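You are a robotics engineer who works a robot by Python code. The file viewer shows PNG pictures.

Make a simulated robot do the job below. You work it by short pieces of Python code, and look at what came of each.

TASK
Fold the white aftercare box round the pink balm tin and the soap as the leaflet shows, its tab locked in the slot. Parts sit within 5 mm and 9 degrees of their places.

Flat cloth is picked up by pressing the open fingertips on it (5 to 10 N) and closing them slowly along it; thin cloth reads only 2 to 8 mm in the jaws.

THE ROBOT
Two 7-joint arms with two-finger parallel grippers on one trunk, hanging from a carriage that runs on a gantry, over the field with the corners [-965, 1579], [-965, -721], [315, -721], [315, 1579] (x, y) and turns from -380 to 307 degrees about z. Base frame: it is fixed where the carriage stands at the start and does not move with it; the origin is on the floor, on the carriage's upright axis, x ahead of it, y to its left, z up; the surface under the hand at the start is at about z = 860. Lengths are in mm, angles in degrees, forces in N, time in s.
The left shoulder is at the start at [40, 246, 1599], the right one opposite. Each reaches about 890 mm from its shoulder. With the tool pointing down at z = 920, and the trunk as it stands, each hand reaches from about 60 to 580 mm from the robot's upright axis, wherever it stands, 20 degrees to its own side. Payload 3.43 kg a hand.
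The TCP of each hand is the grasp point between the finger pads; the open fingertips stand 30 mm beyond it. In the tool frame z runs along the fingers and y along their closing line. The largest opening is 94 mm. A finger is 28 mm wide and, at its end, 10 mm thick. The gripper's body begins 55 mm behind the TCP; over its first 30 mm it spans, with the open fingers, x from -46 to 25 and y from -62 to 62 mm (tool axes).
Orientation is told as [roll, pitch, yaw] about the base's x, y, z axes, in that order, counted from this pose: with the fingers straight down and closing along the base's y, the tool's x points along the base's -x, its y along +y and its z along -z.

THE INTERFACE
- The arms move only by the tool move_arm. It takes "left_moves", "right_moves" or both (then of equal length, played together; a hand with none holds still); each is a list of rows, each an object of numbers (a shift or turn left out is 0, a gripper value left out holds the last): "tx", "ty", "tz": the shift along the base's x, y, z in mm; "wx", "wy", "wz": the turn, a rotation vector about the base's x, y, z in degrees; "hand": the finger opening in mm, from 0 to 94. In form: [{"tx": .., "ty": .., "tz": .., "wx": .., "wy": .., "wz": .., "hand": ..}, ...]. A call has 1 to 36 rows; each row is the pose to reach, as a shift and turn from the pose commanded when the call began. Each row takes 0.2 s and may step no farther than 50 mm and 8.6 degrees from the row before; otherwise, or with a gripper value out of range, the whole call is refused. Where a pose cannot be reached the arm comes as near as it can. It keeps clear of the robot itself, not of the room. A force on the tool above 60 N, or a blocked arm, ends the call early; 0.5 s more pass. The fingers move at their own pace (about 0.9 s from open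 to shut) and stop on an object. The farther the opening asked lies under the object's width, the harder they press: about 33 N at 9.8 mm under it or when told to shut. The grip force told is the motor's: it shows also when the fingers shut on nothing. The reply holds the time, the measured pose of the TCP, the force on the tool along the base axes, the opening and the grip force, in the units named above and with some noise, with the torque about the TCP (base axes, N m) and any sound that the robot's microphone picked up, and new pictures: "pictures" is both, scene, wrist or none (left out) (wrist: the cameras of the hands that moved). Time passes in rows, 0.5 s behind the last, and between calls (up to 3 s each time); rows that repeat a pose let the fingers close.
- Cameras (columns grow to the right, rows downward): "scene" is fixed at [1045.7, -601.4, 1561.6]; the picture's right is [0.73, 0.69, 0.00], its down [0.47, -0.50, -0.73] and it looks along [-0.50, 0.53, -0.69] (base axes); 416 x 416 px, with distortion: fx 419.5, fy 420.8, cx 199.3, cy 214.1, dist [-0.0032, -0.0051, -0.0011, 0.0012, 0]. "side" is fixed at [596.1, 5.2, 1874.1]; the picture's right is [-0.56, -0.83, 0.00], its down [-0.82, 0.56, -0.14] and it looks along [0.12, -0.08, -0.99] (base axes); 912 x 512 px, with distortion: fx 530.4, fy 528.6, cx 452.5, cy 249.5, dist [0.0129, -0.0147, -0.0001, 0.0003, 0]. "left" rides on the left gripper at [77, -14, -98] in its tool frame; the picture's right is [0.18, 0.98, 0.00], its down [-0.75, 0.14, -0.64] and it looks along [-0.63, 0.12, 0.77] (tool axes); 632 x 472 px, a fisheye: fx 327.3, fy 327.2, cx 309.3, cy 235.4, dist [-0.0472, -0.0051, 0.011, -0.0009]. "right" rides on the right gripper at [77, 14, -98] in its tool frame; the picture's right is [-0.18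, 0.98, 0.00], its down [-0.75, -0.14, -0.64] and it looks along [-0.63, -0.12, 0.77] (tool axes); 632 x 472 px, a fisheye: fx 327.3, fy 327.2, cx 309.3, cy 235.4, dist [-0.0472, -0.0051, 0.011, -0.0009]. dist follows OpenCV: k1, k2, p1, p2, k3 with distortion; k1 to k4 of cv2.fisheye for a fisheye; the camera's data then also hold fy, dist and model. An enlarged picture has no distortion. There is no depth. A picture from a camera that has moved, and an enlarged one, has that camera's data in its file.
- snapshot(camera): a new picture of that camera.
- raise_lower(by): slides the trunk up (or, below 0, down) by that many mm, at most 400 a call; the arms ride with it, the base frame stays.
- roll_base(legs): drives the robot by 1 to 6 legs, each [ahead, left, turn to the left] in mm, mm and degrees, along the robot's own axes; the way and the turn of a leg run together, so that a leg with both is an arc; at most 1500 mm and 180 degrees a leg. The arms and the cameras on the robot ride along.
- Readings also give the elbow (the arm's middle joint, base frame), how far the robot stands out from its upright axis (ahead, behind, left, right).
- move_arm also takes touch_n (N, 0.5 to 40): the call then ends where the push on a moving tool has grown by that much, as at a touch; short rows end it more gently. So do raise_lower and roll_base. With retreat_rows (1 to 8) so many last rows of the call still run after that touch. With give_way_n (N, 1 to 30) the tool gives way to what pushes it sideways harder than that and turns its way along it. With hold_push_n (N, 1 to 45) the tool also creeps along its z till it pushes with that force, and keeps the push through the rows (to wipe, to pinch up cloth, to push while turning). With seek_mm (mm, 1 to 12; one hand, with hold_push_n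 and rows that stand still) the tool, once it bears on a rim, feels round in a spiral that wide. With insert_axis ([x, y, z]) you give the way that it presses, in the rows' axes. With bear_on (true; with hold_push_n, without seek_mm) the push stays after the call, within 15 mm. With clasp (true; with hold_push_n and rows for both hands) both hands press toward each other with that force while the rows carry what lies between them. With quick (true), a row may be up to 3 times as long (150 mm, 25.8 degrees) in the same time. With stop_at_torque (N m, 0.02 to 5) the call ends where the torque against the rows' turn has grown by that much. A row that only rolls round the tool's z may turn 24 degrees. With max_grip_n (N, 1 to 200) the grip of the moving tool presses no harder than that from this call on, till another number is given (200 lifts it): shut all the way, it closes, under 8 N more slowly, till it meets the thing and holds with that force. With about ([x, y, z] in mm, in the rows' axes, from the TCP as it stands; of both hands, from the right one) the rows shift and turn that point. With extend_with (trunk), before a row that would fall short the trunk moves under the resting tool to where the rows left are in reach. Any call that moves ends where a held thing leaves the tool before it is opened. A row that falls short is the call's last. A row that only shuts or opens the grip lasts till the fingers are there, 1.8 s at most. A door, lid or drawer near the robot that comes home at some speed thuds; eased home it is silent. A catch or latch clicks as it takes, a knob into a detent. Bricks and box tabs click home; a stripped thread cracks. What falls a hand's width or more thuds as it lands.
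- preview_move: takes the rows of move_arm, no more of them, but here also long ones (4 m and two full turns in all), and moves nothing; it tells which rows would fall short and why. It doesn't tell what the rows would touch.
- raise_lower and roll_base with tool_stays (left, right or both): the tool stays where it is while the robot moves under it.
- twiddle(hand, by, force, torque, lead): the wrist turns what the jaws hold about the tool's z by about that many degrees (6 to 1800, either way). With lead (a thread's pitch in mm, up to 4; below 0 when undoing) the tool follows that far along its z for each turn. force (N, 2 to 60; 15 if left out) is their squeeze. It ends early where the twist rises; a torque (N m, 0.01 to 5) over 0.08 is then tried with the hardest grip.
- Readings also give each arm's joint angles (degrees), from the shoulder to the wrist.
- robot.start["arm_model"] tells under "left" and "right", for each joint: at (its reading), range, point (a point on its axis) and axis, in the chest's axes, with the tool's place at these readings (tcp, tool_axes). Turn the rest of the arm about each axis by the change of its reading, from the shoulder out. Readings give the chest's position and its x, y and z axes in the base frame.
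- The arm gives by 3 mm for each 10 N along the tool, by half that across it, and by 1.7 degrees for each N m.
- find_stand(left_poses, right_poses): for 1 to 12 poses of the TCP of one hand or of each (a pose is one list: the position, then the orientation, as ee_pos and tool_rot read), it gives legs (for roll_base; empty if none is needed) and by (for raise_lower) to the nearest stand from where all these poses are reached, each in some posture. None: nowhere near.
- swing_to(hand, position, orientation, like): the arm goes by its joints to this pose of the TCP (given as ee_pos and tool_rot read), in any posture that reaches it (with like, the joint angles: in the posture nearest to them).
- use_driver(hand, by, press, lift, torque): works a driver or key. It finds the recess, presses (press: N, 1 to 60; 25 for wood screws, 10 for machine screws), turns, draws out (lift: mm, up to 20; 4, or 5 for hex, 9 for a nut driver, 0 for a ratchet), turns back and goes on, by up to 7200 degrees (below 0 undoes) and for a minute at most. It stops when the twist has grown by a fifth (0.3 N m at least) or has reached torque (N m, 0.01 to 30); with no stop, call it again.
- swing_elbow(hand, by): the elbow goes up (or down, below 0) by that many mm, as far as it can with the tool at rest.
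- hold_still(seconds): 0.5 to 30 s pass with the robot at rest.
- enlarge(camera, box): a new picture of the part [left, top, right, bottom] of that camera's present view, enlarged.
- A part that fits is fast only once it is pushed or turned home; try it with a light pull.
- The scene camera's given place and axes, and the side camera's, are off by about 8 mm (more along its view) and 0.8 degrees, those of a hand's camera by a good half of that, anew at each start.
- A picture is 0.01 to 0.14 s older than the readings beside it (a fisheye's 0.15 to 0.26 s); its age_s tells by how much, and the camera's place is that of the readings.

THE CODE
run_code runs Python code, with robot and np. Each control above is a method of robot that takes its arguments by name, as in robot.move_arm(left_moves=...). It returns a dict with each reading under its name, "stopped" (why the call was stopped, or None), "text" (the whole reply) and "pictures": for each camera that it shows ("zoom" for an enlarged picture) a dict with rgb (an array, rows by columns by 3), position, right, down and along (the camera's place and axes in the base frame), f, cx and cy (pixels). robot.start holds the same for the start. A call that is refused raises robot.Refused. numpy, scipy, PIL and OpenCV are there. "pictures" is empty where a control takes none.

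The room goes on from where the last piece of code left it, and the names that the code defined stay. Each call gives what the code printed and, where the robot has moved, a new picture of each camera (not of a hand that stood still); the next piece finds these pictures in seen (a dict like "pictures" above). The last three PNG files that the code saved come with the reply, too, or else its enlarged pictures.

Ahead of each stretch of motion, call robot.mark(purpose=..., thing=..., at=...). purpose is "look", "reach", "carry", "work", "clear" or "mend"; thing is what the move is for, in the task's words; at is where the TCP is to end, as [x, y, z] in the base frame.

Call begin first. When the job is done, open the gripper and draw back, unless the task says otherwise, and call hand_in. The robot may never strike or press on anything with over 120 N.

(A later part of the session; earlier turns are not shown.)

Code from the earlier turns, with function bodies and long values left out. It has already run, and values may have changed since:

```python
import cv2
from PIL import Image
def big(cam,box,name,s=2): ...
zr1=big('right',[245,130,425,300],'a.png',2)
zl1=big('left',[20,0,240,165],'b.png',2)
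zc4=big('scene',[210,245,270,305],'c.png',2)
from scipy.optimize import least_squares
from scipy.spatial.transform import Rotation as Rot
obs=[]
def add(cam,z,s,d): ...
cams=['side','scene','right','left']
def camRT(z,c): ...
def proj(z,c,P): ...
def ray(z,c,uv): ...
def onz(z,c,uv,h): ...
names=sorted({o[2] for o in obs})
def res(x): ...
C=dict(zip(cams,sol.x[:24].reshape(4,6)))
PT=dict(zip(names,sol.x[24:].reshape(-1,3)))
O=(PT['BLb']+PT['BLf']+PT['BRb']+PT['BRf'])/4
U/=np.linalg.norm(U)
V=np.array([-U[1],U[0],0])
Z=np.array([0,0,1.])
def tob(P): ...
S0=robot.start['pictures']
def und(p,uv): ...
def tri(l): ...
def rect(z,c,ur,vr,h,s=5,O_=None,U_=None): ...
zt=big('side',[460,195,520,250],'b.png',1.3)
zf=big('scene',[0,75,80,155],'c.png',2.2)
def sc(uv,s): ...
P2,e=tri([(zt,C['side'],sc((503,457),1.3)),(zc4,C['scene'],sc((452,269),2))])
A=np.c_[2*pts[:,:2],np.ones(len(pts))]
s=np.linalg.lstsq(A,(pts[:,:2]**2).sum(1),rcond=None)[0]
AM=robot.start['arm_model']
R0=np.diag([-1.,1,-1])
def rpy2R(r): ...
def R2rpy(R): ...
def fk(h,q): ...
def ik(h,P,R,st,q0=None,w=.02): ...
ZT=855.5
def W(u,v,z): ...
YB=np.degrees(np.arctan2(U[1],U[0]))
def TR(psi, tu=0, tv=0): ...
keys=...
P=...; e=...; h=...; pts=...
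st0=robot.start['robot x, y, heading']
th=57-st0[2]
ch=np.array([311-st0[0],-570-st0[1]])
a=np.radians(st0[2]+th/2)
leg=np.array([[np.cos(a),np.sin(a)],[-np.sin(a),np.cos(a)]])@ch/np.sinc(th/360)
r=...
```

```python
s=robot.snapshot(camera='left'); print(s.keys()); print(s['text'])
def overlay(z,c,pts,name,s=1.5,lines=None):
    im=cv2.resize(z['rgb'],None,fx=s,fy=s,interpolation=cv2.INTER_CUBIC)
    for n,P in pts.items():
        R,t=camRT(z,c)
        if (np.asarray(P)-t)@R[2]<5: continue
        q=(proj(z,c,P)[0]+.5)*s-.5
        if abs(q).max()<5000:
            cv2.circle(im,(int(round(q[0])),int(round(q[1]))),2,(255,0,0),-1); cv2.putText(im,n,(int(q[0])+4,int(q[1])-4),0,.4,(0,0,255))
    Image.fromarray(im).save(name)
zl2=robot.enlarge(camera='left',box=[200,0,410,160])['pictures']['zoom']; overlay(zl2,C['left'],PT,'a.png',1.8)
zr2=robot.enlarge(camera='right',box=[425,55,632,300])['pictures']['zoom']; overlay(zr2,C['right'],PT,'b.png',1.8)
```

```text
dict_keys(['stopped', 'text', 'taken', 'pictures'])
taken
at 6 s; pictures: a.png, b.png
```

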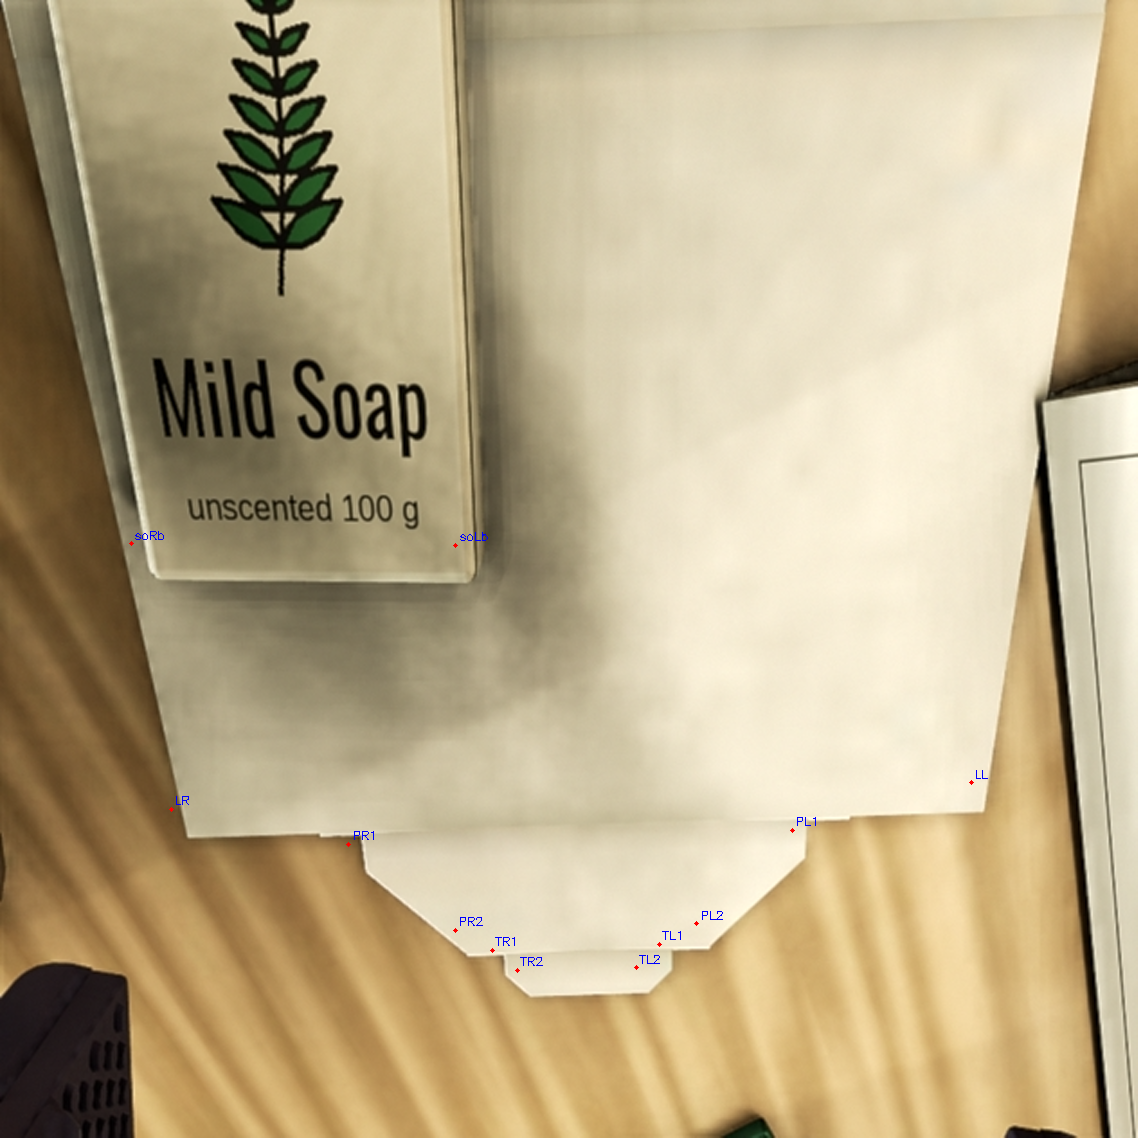

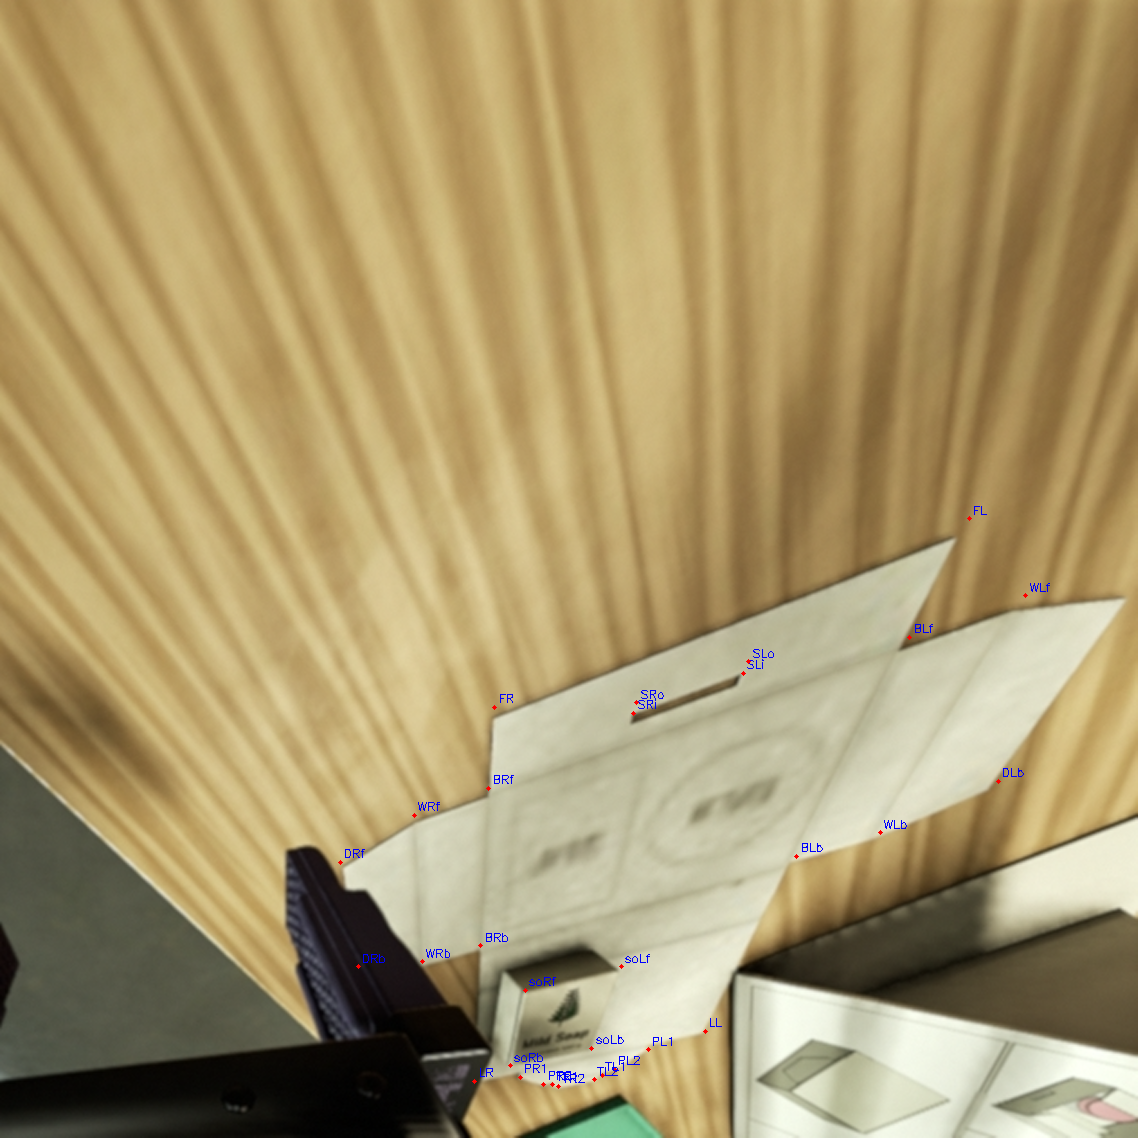

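```python
def cur(h,r): return np.array(r[h+'_ee_pos']),rpy2R(r[h+'_tool_rot'])
def camtool(h):
    # nominal camera pose in the tool frame, from the start picture
    p,R=cur(h,robot.start); z=S0[h]
    Rc=np.array([z['right'],z['down'],z['along']])@R
    return Rc
CT={'left':dict(position=np.array([77,-14,-98.])),'right':dict(position=np.array([77,14,-98.]))}
for h in CT:
    Rc=camtool(h); CT[h].update(right=Rc[0],down=Rc[1],along=Rc[2]); print(h,np.round(Rc,3).tolist())
def toolcam(z,h): d=dict(z); d.update(CT[h]); return d
FP={f'{"p" if sy>0 else "m"}{"n" if sx>0 else "f"}':np.array([14*sx,47*sy,30.]) for sx in(1,-1) for sy in (1,-1)}
zfl=robot.enlarge(camera='left',box=[140,120,460,290])['pictures']['zoom']
zfr=robot.enlarge(camera='right',box=[140,120,460,290])['pictures']['zoom']
def bright(z): d=dict(z); d['rgb']=(255*(z['rgb']/255.)**.5).astype(np.uint8); return d
overlay(bright(toolcam(zfl,'left')),C['left'],FP,'a.png',2.2); overlay(bright(toolcam(zfr,'right')),C['right'],FP,'b.png',2.2)
for z in (zl2,zfl,zr2,zfr): print(z['position'],np.round(z['along'],4).tolist())
```

```text
left [[0.187, 0.982, -0.0], [-0.752, 0.143, -0.644], [-0.632, 0.121, 0.765]]
right [[-0.187, 0.982, 0.0], [-0.754, -0.143, -0.642], [-0.63, -0.12, 0.767]]
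[ 548.3 -187.1 1133.2] [0.2527, 0.5911, -0.766]
[ 548.3 -187.1 1133.2] [0.2527, 0.5911, -0.766]
[ 636.3 -554.8 1098. ] [0.4464, 0.4602, -0.7674]
[ 636.3 -554.8 1098. ] [0.4464, 0.4602, -0.7674]
at 6 s; pictures: a.png, b.png
```

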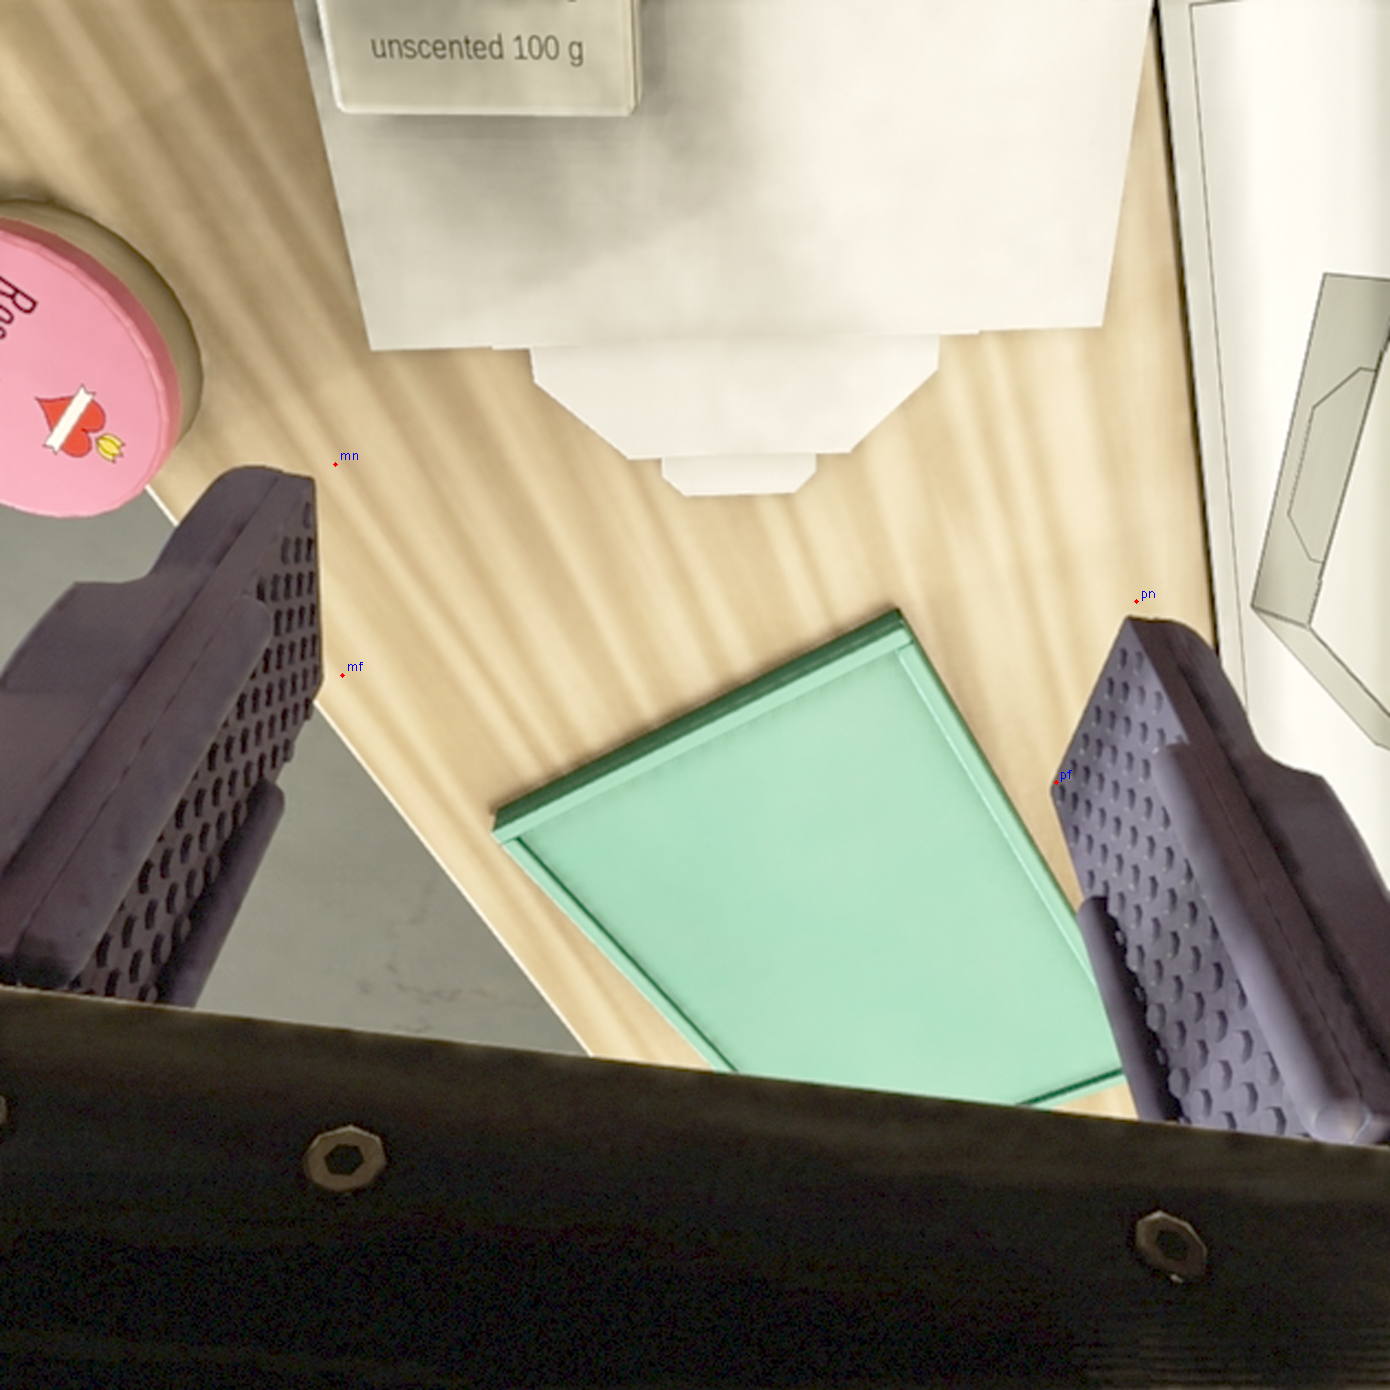

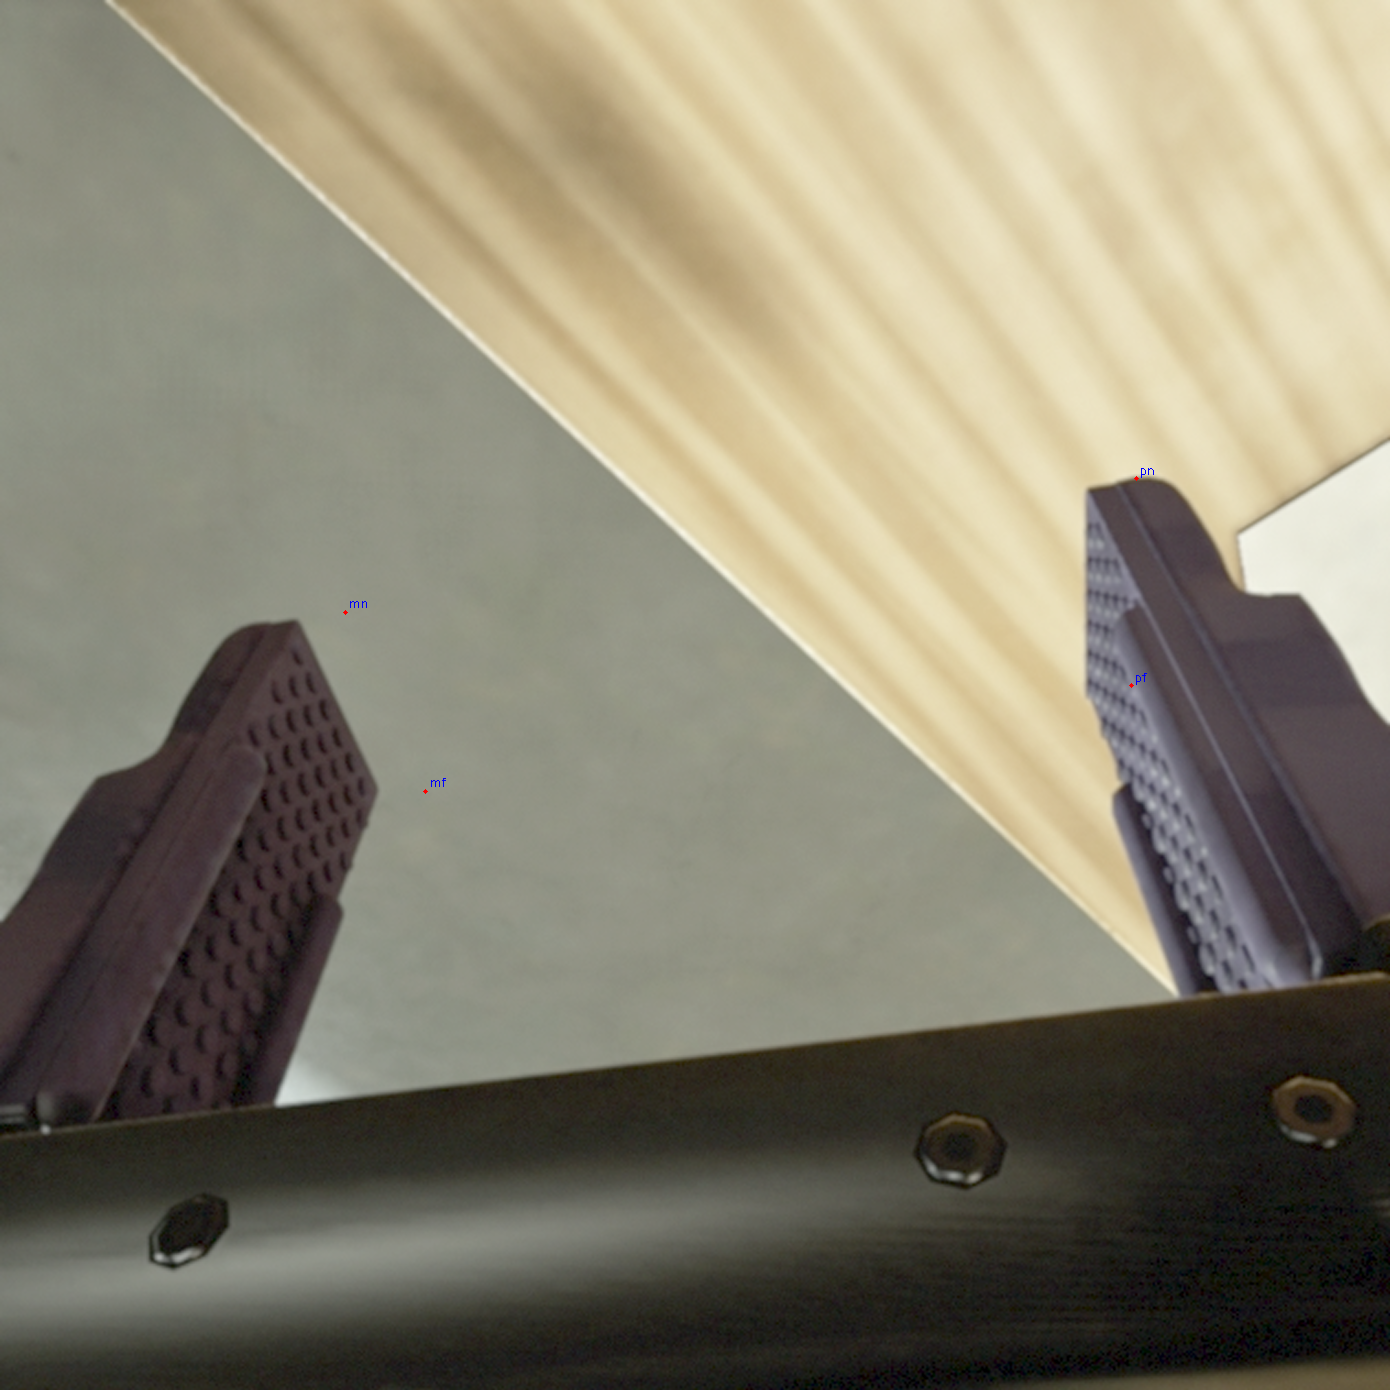

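```python
add('left',zl2,1.8,dict(LR=(187,837),LL=(985,811),PR1=(366,872),PR2=(468,955),TR1=(506,975),TR2=(530,996),TL2=(649,992),TL1=(672,969),PL2=(709,948),PL1=(806,857),soRb=(152,577),soLb=(474,580)))
add('right',zr2,1.8,dict(FR=(494,717),FL=(956,537),BRf=(489,796),WRf=(416,822),DRf=(344,868),BLf=(900,650),DLf=(1125,598),DLb=(988,789),BLb=(783,864),LL=(695,1036),soLf=(615,969),soRf=(523,993),SRi=(631,724),SLi=(735,685),SLo=(740,675)))
fobs=[('left',toolcam(zfl,'left'),k,sc(uv,2.2)) for k,uv in dict(mn=(315,477),mf=(323,691),pn=(1128,616),pf=(1050,793)).items()]+[('right',toolcam(zfr,'right'),k,sc(uv,2.2)) for k,uv in dict(mn=(298,620),mf=(379,790),pn=(1087,488),pf=(1086,697)).items()]
wobs=[('scene',zf,k,sc(uv,2.2),cur('right',robot.start),0) for k,uv in dict(mf=(246,716),pf=(722,499),pn=(640,447)).items()]
def fpt(k,g,w): return np.array([w*(1 if k[1]=='n' else -1),g*(1 if k[0]=='p' else -1),30.])
old=[id(zr1),id(zl1)]; hp=[zr1,zl1,zl2,zr2]
def BA(soff):
    def res(x):
        Cc=x[:24].reshape(4,6); off=x[24:27]; g,w=x[27:29]; E=x[29:29+6*len(hp)].reshape(-1,6); P=x[29+6*len(hp):].reshape(-1,3); r=[]
        Ro=Rot.from_euler('z',off[2],degrees=True).as_matrix(); to=np.array([off[0],off[1],0])
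        for cam,z,k,uv in obs:
            c=Cc[cams.index(cam)]; p=P[names.index(k)]
            for i,h in enumerate(hp):
                if h is z: c=c+E[i]
            if id(z) in old: p=Ro.T@(p-to)
            r+=list((proj(z,c,p)[0]-uv)/0.6)
        for cam,z,k,uv in fobs: r+=list((proj(z,Cc[cams.index(cam)],fpt(k,g,w))[0]-uv)/1.)
        for cam,z,k,uv,(p,R),stn in wobs:
            q=p+R@fpt(k,g,w)
            if stn==0: q=Ro@q+to
            r+=list((proj(z,Cc[cams.index(cam)],q)[0]-uv)/4.)
        for i,c in enumerate(cams):
            s=1 if i<2 else .55
            r+=list(Cc[i,:3]/(np.array([6,6,9])*s))+list(Cc[i,3:]/(.6*s))
        r+=list(off/np.array([soff,soff,soff/20]))+[(g-47)/2,(w-13.6)/1]+list((E/np.array([.6,.6,.6,.1,.1,.1])).ravel())
        return np.array(r)
    s=least_squares(res,np.r_[np.zeros(27),47,14,np.zeros(6*len(hp)),np.array([PT[n] for n in names]).ravel()])
    return s
for soff in (0.01,6):
    sol=BA(soff); x=sol.x
    print(soff,'cost',sol.cost,'off',x[24:27],'g,w',x[27:29]); print(np.round(x[:24].reshape(4,6),2).tolist()); print(x[29:29+6*len(hp)].reshape(-1,6))
    PP=dict(zip(names,x[29+6*len(hp):].reshape(-1,3))); print('O',(PP['BLb']+PP['BLf']+PP['BRb']+PP['BRf'])/4,'w',np.linalg.norm(PP['DRb']-PP['DLb']),PP['LL'],PP['FR'])
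```

```text
0.01 cost 89.97701757635981 off [ 0. -0. -0.] g,w [47.7 14. ]
[[-4.96, -2.94, 4.84, 0.07, -0.47, 0.24], [-4.88, -0.48, 21.13, 0.24, 0.81, -0.44], [5.59, -0.44, -4.34, 0.27, -0.29, 0.36], [2.35, -0.15, -0.91, 0.02, -0.07, -0.34]]
[[-0.6 -0.2  0.7 -0.   0.2 -0.1]
 [ 0.6  0.5 -0.5  0.1 -0.  -0. ]
 [ 0.1 -0.4  0.3 -0.  -0.   0. ]
 [ 0.1  0.4 -0.6  0.1 -0.1 -0. ]]
O [ 505.8 -298.3  860.2] w 312.08723028475373 [506.9 -77.7 860.2] [ 546.5 -412.7  860.5]
6 cost 89.33061211288828 off [ 1.2  0.2 -0.1] g,w [47.7 14. ]
[[-5.03, -3.54, 5.8, 0.08, -0.5, 0.21], [-5.21, -0.16, 21.56, 0.23, 0.79, -0.46], [5.57, -0.39, -4.38, 0.25, -0.3, 0.36], [2.32, -0.05, -0.95, -0.02, -0.08, -0.34]]
[[-0.5 -0.2  0.6 -0.1  0.1 -0. ]
 [ 0.6  0.3 -0.5  0.  -0.  -0. ]
 [-0.1 -0.4  0.3 -0.  -0.   0. ]
 [ 0.1  0.5 -0.5  0.1 -0.1 -0.1]]
O [ 506.  -298.4  860.5] w 311.7365171474978 [507.2 -78.1 860.6] [ 546.6 -412.7  860.8]
at 6 s; pictures: none, as the robot has not moved
```

```python
sol=BA(1.0); x=sol.x
C=dict(zip(cams,x[:24].reshape(4,6))); PT=dict(zip(names,x[29+6*len(hp):].reshape(-1,3)))
O=(PT['BLb']+PT['BLf']+PT['BRb']+PT['BRf'])/4
U=(PT['BRf']+PT['BRb']-PT['BLf']-PT['BLb']); U[2]=0; U/=np.linalg.norm(U); V=np.array([-U[1],U[0],0]); YB=np.degrees(np.arctan2(U[1],U[0])); ZT=O[2]-1.2
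print(O,YB)
for n in names: print(n,tob(PT[n]),end='; ')
P,e=tri([(zt,C['side'],sc((556,353),1.3)),(zc4,C['scene'],sc((421,366),2))]); print('\n',P,e)
def circ(pts):
    pts=np.array(pts); A=np.c_[2*pts[:,:2],np.ones(len(pts))]; s=np.linalg.lstsq(A,(pts[:,:2]**2).sum(1),rcond=None)[0]
    return s[:2],2*np.sqrt(s[2]+s[0]**2+s[1]**2)
TIN,d=circ([onz(zt,C['side'],sc(uv,1.3),P[2]-2) for uv in [(380,330),(570,148),(760,330),(436,200),(708,207),(700,470),(570,520),(440,470)]]); print(TIN,d)
SOAP=np.mean([PT[k] for k in ('soLb','soLf','soRb','soRf')],0); dv=PT['soLb']+PT['soRb']-PT['soLf']-PT['soRf']; YS=np.degrees(np.arctan2(dv[1],dv[0])); print(SOAP,YS)
from scipy.interpolate import PchipInterpolator
from scipy.spatial.transform import Slerp
last=r
CMD={h:[np.array(r[h+'_ee_pos']),rpy2R([0,0,56.4]),94.] for h in('left','right')}
def ang(Ra,Rb): return np.degrees(np.linalg.norm(Rot.from_matrix(Rb@Ra.T).as_rotvec()))
def path(h,wps):
    # wps: list of (position, R or None, opening or None, rows); smooth curve through them
    p,R,g=CMD[h]; T=[0]; Ps=[p]; Rs=[R]; G=[g]
    for w in wps:
        T.append(T[-1]+w[3]); Ps.append(Ps[-1] if w[0] is None else np.array(w[0],float)); Rs.append(Rs[-1] if w[1] is None else w[1]); G.append(G[-1] if w[2] is None else w[2])
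    t=np.arange(1,T[-1]+1); B=np.array([U,V,Z])
    Pp=PchipInterpolator(T,np.array(Ps)@B.T)(t)@B; Rr=Slerp(T,Rot.from_matrix(np.array(Rs)))(t).as_matrix()
    Gg=[G[int(np.searchsorted(T,k))] for k in t]
    return list(zip(Pp,Rr,Gg))
def rows(h,seq):
    p,R,g=CMD[h]; out=[]
    for P,Rn,gg in seq:
        d=P-p; w=np.degrees(Rot.from_matrix(Rn@R.T).as_rotvec())
        out.append(dict(tx=float(d[0]),ty=float(d[1]),tz=float(d[2]),wx=float(w[0]),wy=float(w[1]),wz=float(w[2]),hand=float(gg)))
    return out
def mkargs(L,Rr):
    n=max(len(L or []),len(Rr or [])); S={}
    for h,s in (('left',L),('right',Rr)):
        if s: S[h]=list(s)+[s[-1]]*(n-len(s))
    return S,{h+'_moves':rows(h,s) for h,s in S.items()}
def prev(L=None,R=None):
    S,a=mkargs(L,R)
    for h,s in S.items():
        q=[CMD[h]]+s; print(h,len(s),'rows; max step',round(max(np.linalg.norm(b[0]-a_[0]) for a_,b in zip(q,q[1:])),1),round(max(ang(a_[1],b[1]) for a_,b in zip(q,q[1:])),1))
    print(robot.preview_move(**a)['text'])
def tb(P): return tob(P)+[0,0,O[2]-ZT]
def report(r):
    print('t',r['clock'],'stopped:',r['stopped'])
    for h in('left','right'):
        p,R=cur(h,r); F=np.array(r[h+'_ft_force'])
        print(' ',h,'box',tb(p),'err',np.array([U,V,Z])@(p-CMD[h][0]),'aerr %.1f'%ang(R,CMD[h][1]),'F(u,v,z)',np.array([U,V,Z])@F,'open',r[h+'_opening'],'grip',r[h+'_finger_force'],'q',np.round(r[h+'_joint angles']).astype(int))
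    ex=[l for l in r['text'].split('\n') if not any(l.startswith(k) for k in('clock','left_','right_','trunk travel','robot x','stands out','chest'))]
    if ex: print(' ',ex)
def go(L=None,R=None,**kw):
    global last
    S,a=mkargs(L,R); r=robot.move_arm(**a,**kw); last=r
    for h,s in S.items():
        if r['stopped'] is None and 'hold_push_n' not in kw: CMD[h]=[np.array(s[-1][0]),s[-1][1],s[-1][2]]
        else: CMD[h]=[np.array(r[h+'_ee_pos']),s[-1][1] if ang(cur(h,r)[1],s[-1][1])<1.5 else cur(h,r)[1],s[-1][2]]
    report(r); return r
RS=rpy2R([0,0,YS]); RTin=rpy2R([0,0,27])
Lp=path('left',[([SOAP[0],SOAP[1],ZT+85],RS,78,6)])
prev(L=Lp)
prev(R=path('right',[([TIN[0],TIN[1]-5,ZT+100],RTin,86,10),([TIN[0],TIN[1],ZT+34],RTin,86,4)]))
```

```text
[ 505.9 -298.3  860.3] -21.408572872914277
BLb [-80.3  53.1  -0.3]; BLf [-80.6 -53.1   0.2]; BRb [80.6 53.1  0.1]; BRf [ 80.3 -53.1   0.1]; DLb [-156.2   40.8    0.3]; DLf [-155.9  -41.     0. ]; DRb [155.7  40.8   0. ]; DRf [155.7 -41.    0.3]; FL [-80.2 -91.6  -0. ]; FR [ 79.6 -91.6   0.3]; LL [-79.4 205.7   0.1]; LR [ 80.3 205.3  -0. ]; PL1 [-44.5 213.5   0.2]; PL2 [-25.4 232.3  -0.3]; PR1 [ 45.5 213.3   0.4]; PR2 [ 26. 232.  -0.]; SLi [-20.3 -64.4   0.1]; SLo [-20.6 -68.8   0.5]; SRi [ 20.3 -64.5   0.2]; SRo [ 20.1 -68.9   0.4]; TL1 [-17.4 236.4   0.2]; TL2 [-12.5 241.7  -0.3]; TR1 [ 18.4 236.8  -0.4]; TR2 [ 13.5 241.5  -0.2]; WLb [-115.8   53.     0.1]; WLf [-116.   -53.    -0.1]; WRb [116.   52.6  -0.2]; WRf [115.9 -53.   -0.1]; soLb [ 16.7 158.6  23. ]; soLf [13.4 80.  22.8]; soRb [ 69.3 156.4  23.7]; soRf [66.  78.  23.8]; 
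 [ 715.5 -159.8  883.8] [0.19, 0.19]
[ 717.3 -163.6] 59.43444833568825
[ 587.5 -203.4  883.7] 66.18121085324456
left 6 rows; max step 21.3 1.6
left hand would fall short: row 3, 4, 5, 6 (row 3: the arm would meet the robot's body; short by 16.0 mm and 1.0 degrees; another posture of the arm reaches the last pose; with extend_with the robot looks for a place from which the rows are in reach)
right 14 rows; max step 54.4 2.9
every row is in reach
at 6 s; pictures: scene, side
```

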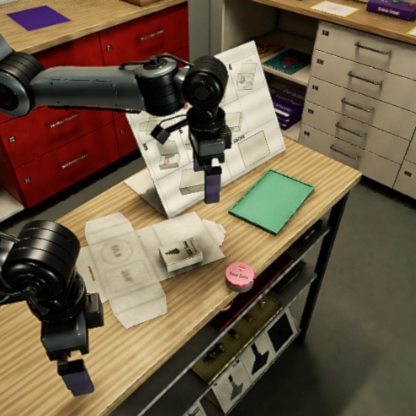

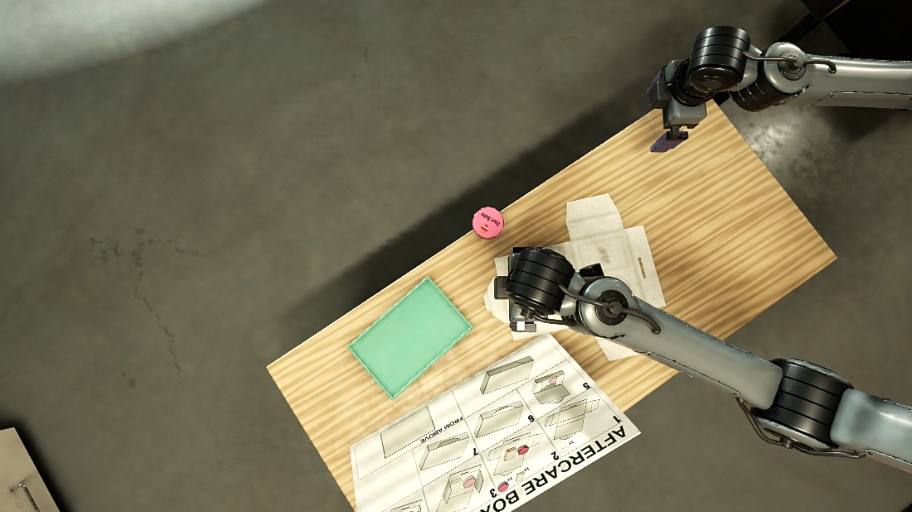

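```python
def pv(Lw=None,Rw=None):
    prev(L=path('left',Lw) if Lw else None,R=path('right',Rw) if Rw else None); print()
sp=lambda z:[SOAP[0],SOAP[1],ZT+z]
pv(Lw=[(W(-165,0,110),TR(0),94,12),(W(-165,0,30),None,94,3)])
pv(Lw=[(W(-165,0,110),TR(0),94,12),(W(-165,0,110),TR(0),94,10)],Rw=[(sp(100),RS,78,12),(sp(34),RS,78,3),(W(39,60,60),RS,78,3),(W(39,0,34),TR(90),78,4)])
pv(Lw=[(W(-36,0,110),TR(0),94,12),(W(-36,0,34),None,94,3)])
pv(Lw=[(W(0,-100,110),TR(90),94,12),(W(0,-100,30),None,94,3)])
pv(Lw=[(W(-165,0,110),TR(0),94,12),(W(-165,0,30),None,94,3),(W(-90,0,60),None,94,3),(W(-65,0,60),TR(0,20),94,3)],Rw=[(W(165,0,110),TR(180),94,12),(W(165,0,30),None,94,3),(W(90,0,60),None,94,3),(W(65,0,60),TR(180,-20),94,3)])
z=robot.enlarge(camera='left',box=[0,0,632,472])
```

```text
left 15 rows; max step 37.7 6.5
left hand would fall short: row 3, 4, 5, 6, 7, 8, 9, 10, 11, 12, 13, 14, 15 (row 3: the arm would meet the robot's body; short by 11.0 mm and 2.0 degrees; another posture of the arm reaches the last pose; with extend_with the robot looks for a place from which the rows are in reach)

left 22 rows; max step 34.1 6.5
right 22 rows; max step 45.5 0.8
left hand would fall short: row 5, 6, 7, 8, 9, 10, 11, 12, 13, 14, 15, 16, 17, 18, 19, 20, 21, 22 (row 5: the arm would meet the robot's body; short by 27.0 mm and 6.0 degrees; another posture of the arm reaches the last pose; with extend_with the robot looks for a place from which the rows are in reach)

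left 15 rows; max step 30.4 6.5
left hand would fall short: row 4, 5, 6, 7, 8, 9, 10, 11, 12, 13, 14 (row 4: the arm would meet the robot's body; short by 22.0 mm and 6.0 degrees; another posture of the arm reaches the last pose; with extend_with the robot looks for a place from which the rows are in reach)

left 15 rows; max step 43.5 1.0
every row is in reach

left 21 rows; max step 37.7 6.7
right 21 rows; max step 37.3 8.5
left hand would fall short: row 3, 4, 5, 6, 7, 8, 9, 10, 11, 12, 13, 14, 15, 16, 17, 18, 19 (row 3: the arm would meet the robot's body; short by 11.0 mm and 2.0 degrees; another posture of the arm reaches the last pose; with extend_with the robot looks for a place from which the rows are in reach)
right hand would fall short: row 2, 3, 4, 5, 21 (row 2: the arm would meet the robot's body; short by 13.0 mm and 6.0 degrees; another posture of the arm reaches the last pose; with extend_with the robot looks for a place from which the rows are in reach)
at 6 s; pictures: scene, side, 045_zoom.png
```

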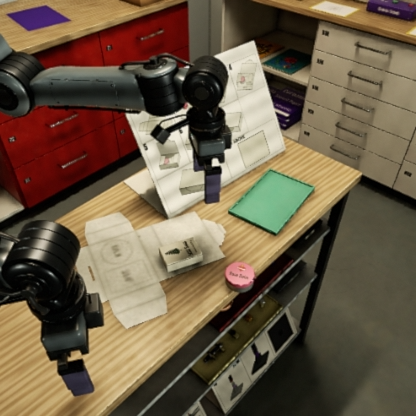

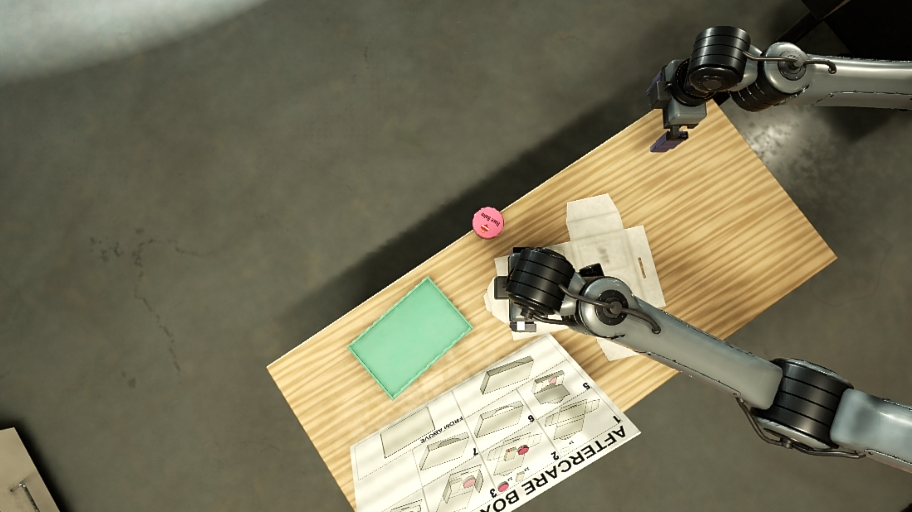

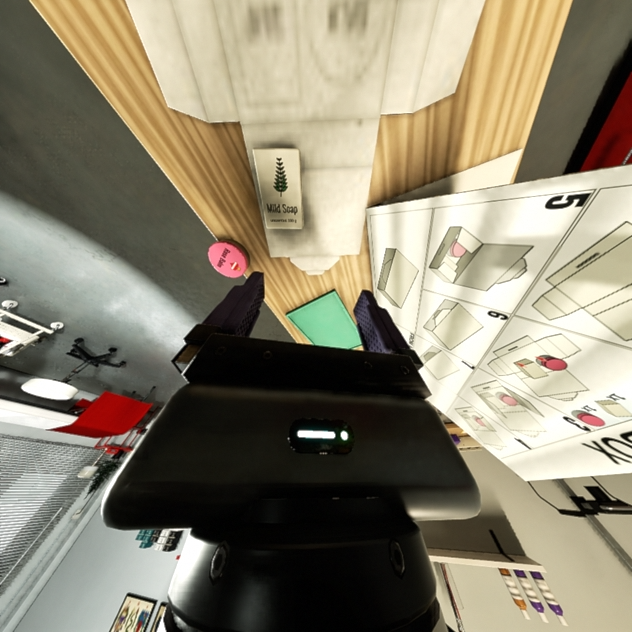

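```python
import re
def pq(Lw=None,Rw=None,tag=''):
    S,a=mkargs(path('left',Lw) if Lw else None,path('right',Rw) if Rw else None)
    t=robot.preview_move(**a)['text']; print(tag,'|',t.replace('; with extend_with the robot looks for a place from which the rows are in reach','').replace('\n',' // '))
print(robot.preview_move(left_moves=[dict(tz=-10)]).keys())
p0=CMD['left'][0]; print(tb(p0))
for d,n in (((0,0,-100),'down'),((0,-100,0),'back'),((-60,-100,0),'back left'),((50,0,0),'right'),((0,-100,-100),'back down'),((45,-80,0),'to soap level')):
    pq(Lw=[(p0+d[0]*U+d[1]*V+d[2]*Z,None,None,8)],tag=n)
pq(Lw=[(sp(85),RS,78,14)],tag='soap slow')
pq(Lw=[(sp(150),RS,78,6),(sp(34),RS,78,6)],tag='soap then down')
pq(Lw=[(W(10,125,100),TR(88,0,15),78,6),(sp(34),RS,78,6)],tag='soap tilt')
pq(Lw=[(W(-100,0,175),TR(60),78,8),(W(-165,0,110),TR(0),78,8),(W(-165,0,30),TR(0),78,4)],tag='flap level')
pq(Lw=[(W(-165,0,110),TR(90),78,12),(W(-165,0,30),TR(90),78,4)],tag='flap psi90')
pq(Lw=[(W(-165,0,110),TR(90),78,12),(W(-165,0,60),TR(0),78,12)],tag='flap psi90 then turn')
```

```text
dict_keys(['stopped', 'text', 'every row is in reach', 'pictures'])
[  1.1 198.2 175.8]
down | every row is in reach
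back | every row is in reach
back left | every row is in reach
right | left hand would fall short: row 7, 8 (row 7: the arm would meet the robot's body; short by 6.0 mm and 0.0 degrees; another posture of the arm reaches the last pose)
back down | every row is in reach
to soap level | every row is in reach
soap slow | left hand would fall short: row 6, 7, 8, 9, 10, 11, 12, 13, 14 (row 6: the arm would meet the robot's body; short by 7.0 mm and 1.0 degrees; another posture of the arm reaches the last pose)
soap then down | left hand would fall short: row 6, 7, 8, 9, 10, 11, 12 (row 6: the arm would meet the robot's body; short by 8.0 mm and 2.0 degrees; another posture of the arm reaches the last pose)
soap tilt | every row is in reach
flap level | left hand would fall short: row 8, 9, 10, 11, 12, 13, 14, 15, 16, 17, 18, 19, 20 (row 8: the arm would meet the robot's body; short by 11.0 mm and 2.0 degrees; another posture of the arm reaches the last pose)
flap psi90 | every row is in reach
flap psi90 then turn | every row is in reach
at 6 s; pictures: scene, side
```

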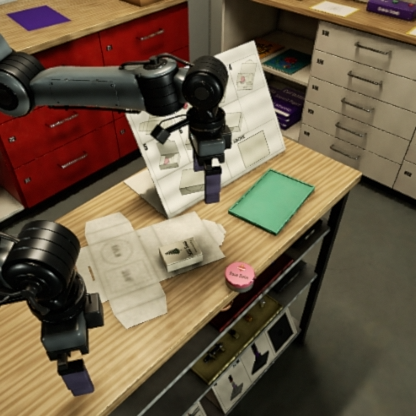

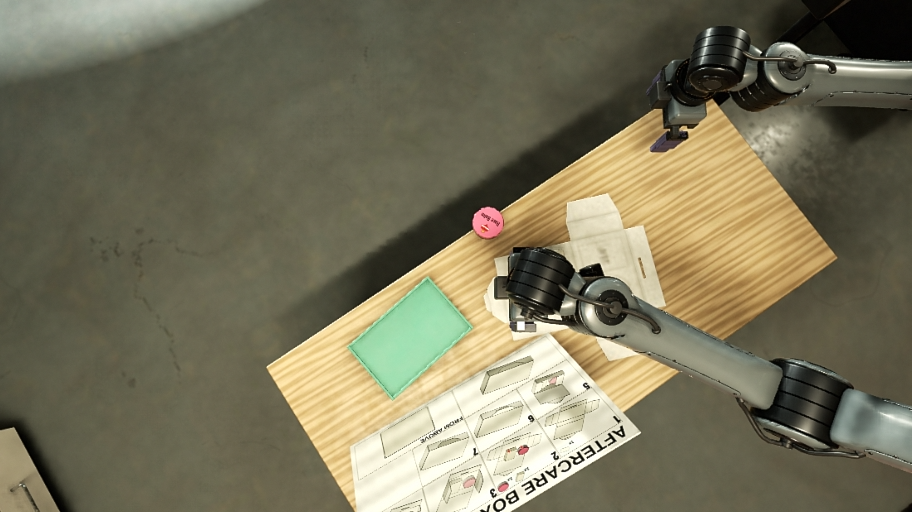

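```python
US,UT=38.6,-36.0
TINp=lambda z:[TIN[0],TIN[1],ZT+z]
for tv in (6,10):
  for um in (10,25):
    A=[(W(um,125,115),TR(88,0,tv),78,4),(sp(70),RS,78,3),(sp(35),RS,78,3)]
    B=[(sp(48),RS,50,1),(W(US,15,50),TR(90),50,4),(W(US,0,35),TR(90),50,2)]
    Cc=[(W(US,0,70),TR(90),70,2),(W(-150,-10,100),TR(45),94,8),(W(-160,0,60),TR(0),94,6)]
    pq(Lw=A,tag=f'A {tv} {um}'); pq(Lw=A+B,tag=' AB'); pq(Lw=A+B+Cc,tag=' ABC')
A=[(sp(100),RS,78,12),(sp(35),RS,78,3),(sp(48),RS,50,1),(W(US,15,50),TR(90),50,4),(W(US,0,35),TR(90),50,2),(W(US,0,80),TR(90),50,2),(TINp(90),RTin,86,8),(TINp(35),RTin,86,3),(TINp(70),RTin,86,2),(W(UT,0,75),TR(0),86,9),(W(UT,0,35),TR(0),86,3),(W(UT,0,80),TR(0),86,3),(W(165,0,80),TR(0),86,7)]
pq(Lw=[(W(-165,0,110),TR(90),78,12),(W(-185,0,60),TR(0),78,12)],Rw=A[:7],tag='right both')
```

```text
A 6 10 | left hand would fall short: row 7 (row 7: the arm would meet the robot's body; short by 8.0 mm and 1.0 degrees; another posture of the arm reaches the last pose)
 AB | left hand would fall short: row 7 (row 7: the arm would meet the robot's body; short by 8.0 mm and 1.0 degrees; another posture of the arm reaches the last pose)
 ABC | left hand would fall short: row 7 (row 7: the arm would meet the robot's body; short by 8.0 mm and 1.0 degrees; another posture of the arm reaches the last pose)
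A 6 25 | left hand would fall short: row 6 (row 6: the arm would meet the robot's body; short by 8.0 mm and 1.0 degrees; another posture of the arm reaches the last pose)
 AB | left hand would fall short: row 6 (row 6: the arm would meet the robot's body; short by 8.0 mm and 1.0 degrees; another posture of the arm reaches the last pose)
 ABC | left hand would fall short: row 6 (row 6: the arm would meet the robot's body; short by 8.0 mm and 1.0 degrees; another posture of the arm reaches the last pose)
A 10 10 | every row is in reach
 AB | every row is in reach
 ABC | every row is in reach
A 10 25 | left hand would fall short: row 7 (row 7: the arm would meet the robot's body; short by 15.0 mm and 3.0 degrees; another posture of the arm reaches the last pose)
 AB | left hand would fall short: row 7 (row 7: the arm would meet the robot's body; short by 15.0 mm and 3.0 degrees; another posture of the arm reaches the last pose)
 ABC | left hand would fall short: row 7 (row 7: the arm would meet the robot's body; short by 15.0 mm and 3.0 degrees; another posture of the arm reaches the last pose)
right both | every row is in reach
at 6 s; pictures: scene, side
```

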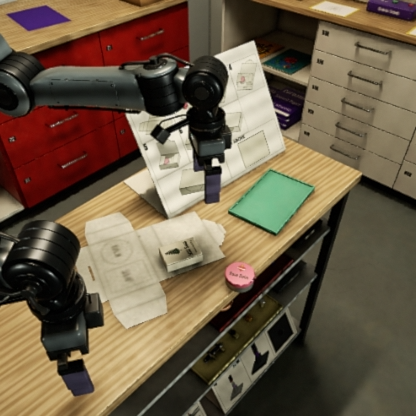

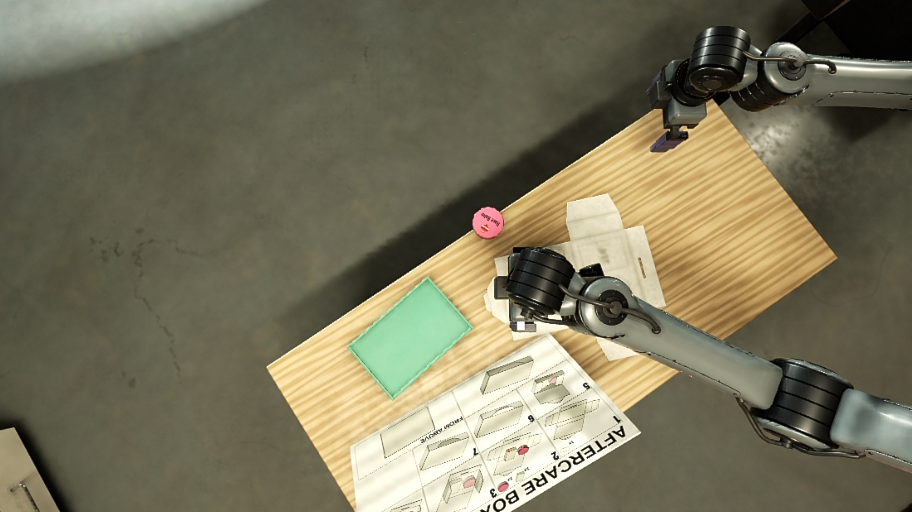

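```python
Lw=[(W(-40,70,140),TR(80),94,5),(W(-130,0,110),TR(65),94,5),(W(-175,0,75),TR(0),94,8)]
Rw=[(W(150,0,125),RS,78,9),(sp(72),RS,78,9)]
S,a=mkargs(path('left',Lw),path('right',Rw)); t=robot.preview_move(**a); print(t['text'])
if 'every row is in reach' in t['text'] and 'short' not in t['text']:
    robot.mark(purpose='reach',thing='soap',at=[float(v) for v in sp(35)])
    r=go(path('left',Lw),path('right',Rw))
    zz=robot.enlarge(camera='right',box=[150,20,470,300])['pictures']['zoom']; overlay(zz,C['right'],PT,'a.png',1.8)
```

```text
every row is in reach
t 9.8 stopped: None
  left box [-174.    -1.8   73.6] err [ 1.  -1.8 -1.4] aerr 0.2 F(u,v,z) [-0.2  0.  -0.6] open 94.0 grip 0.1 q [-19   4 -12 110 -28 -91 -37]
  right box [ 40.8 116.9  73. ] err [-0.5 -1.3  1. ] aerr 0.2 F(u,v,z) [-0.2  0.2 -0.1] open 78.1 grip 0.1 q [ 12  -6 -28  76  11 -89   8]
  ["left joints allow a turn about the tool's z of: [170.0, -280.0]", "right joints allow a turn about the tool's z of: [50.0, -340.0]"]
at 10 s; pictures: scene, right, left, side, a.png
```

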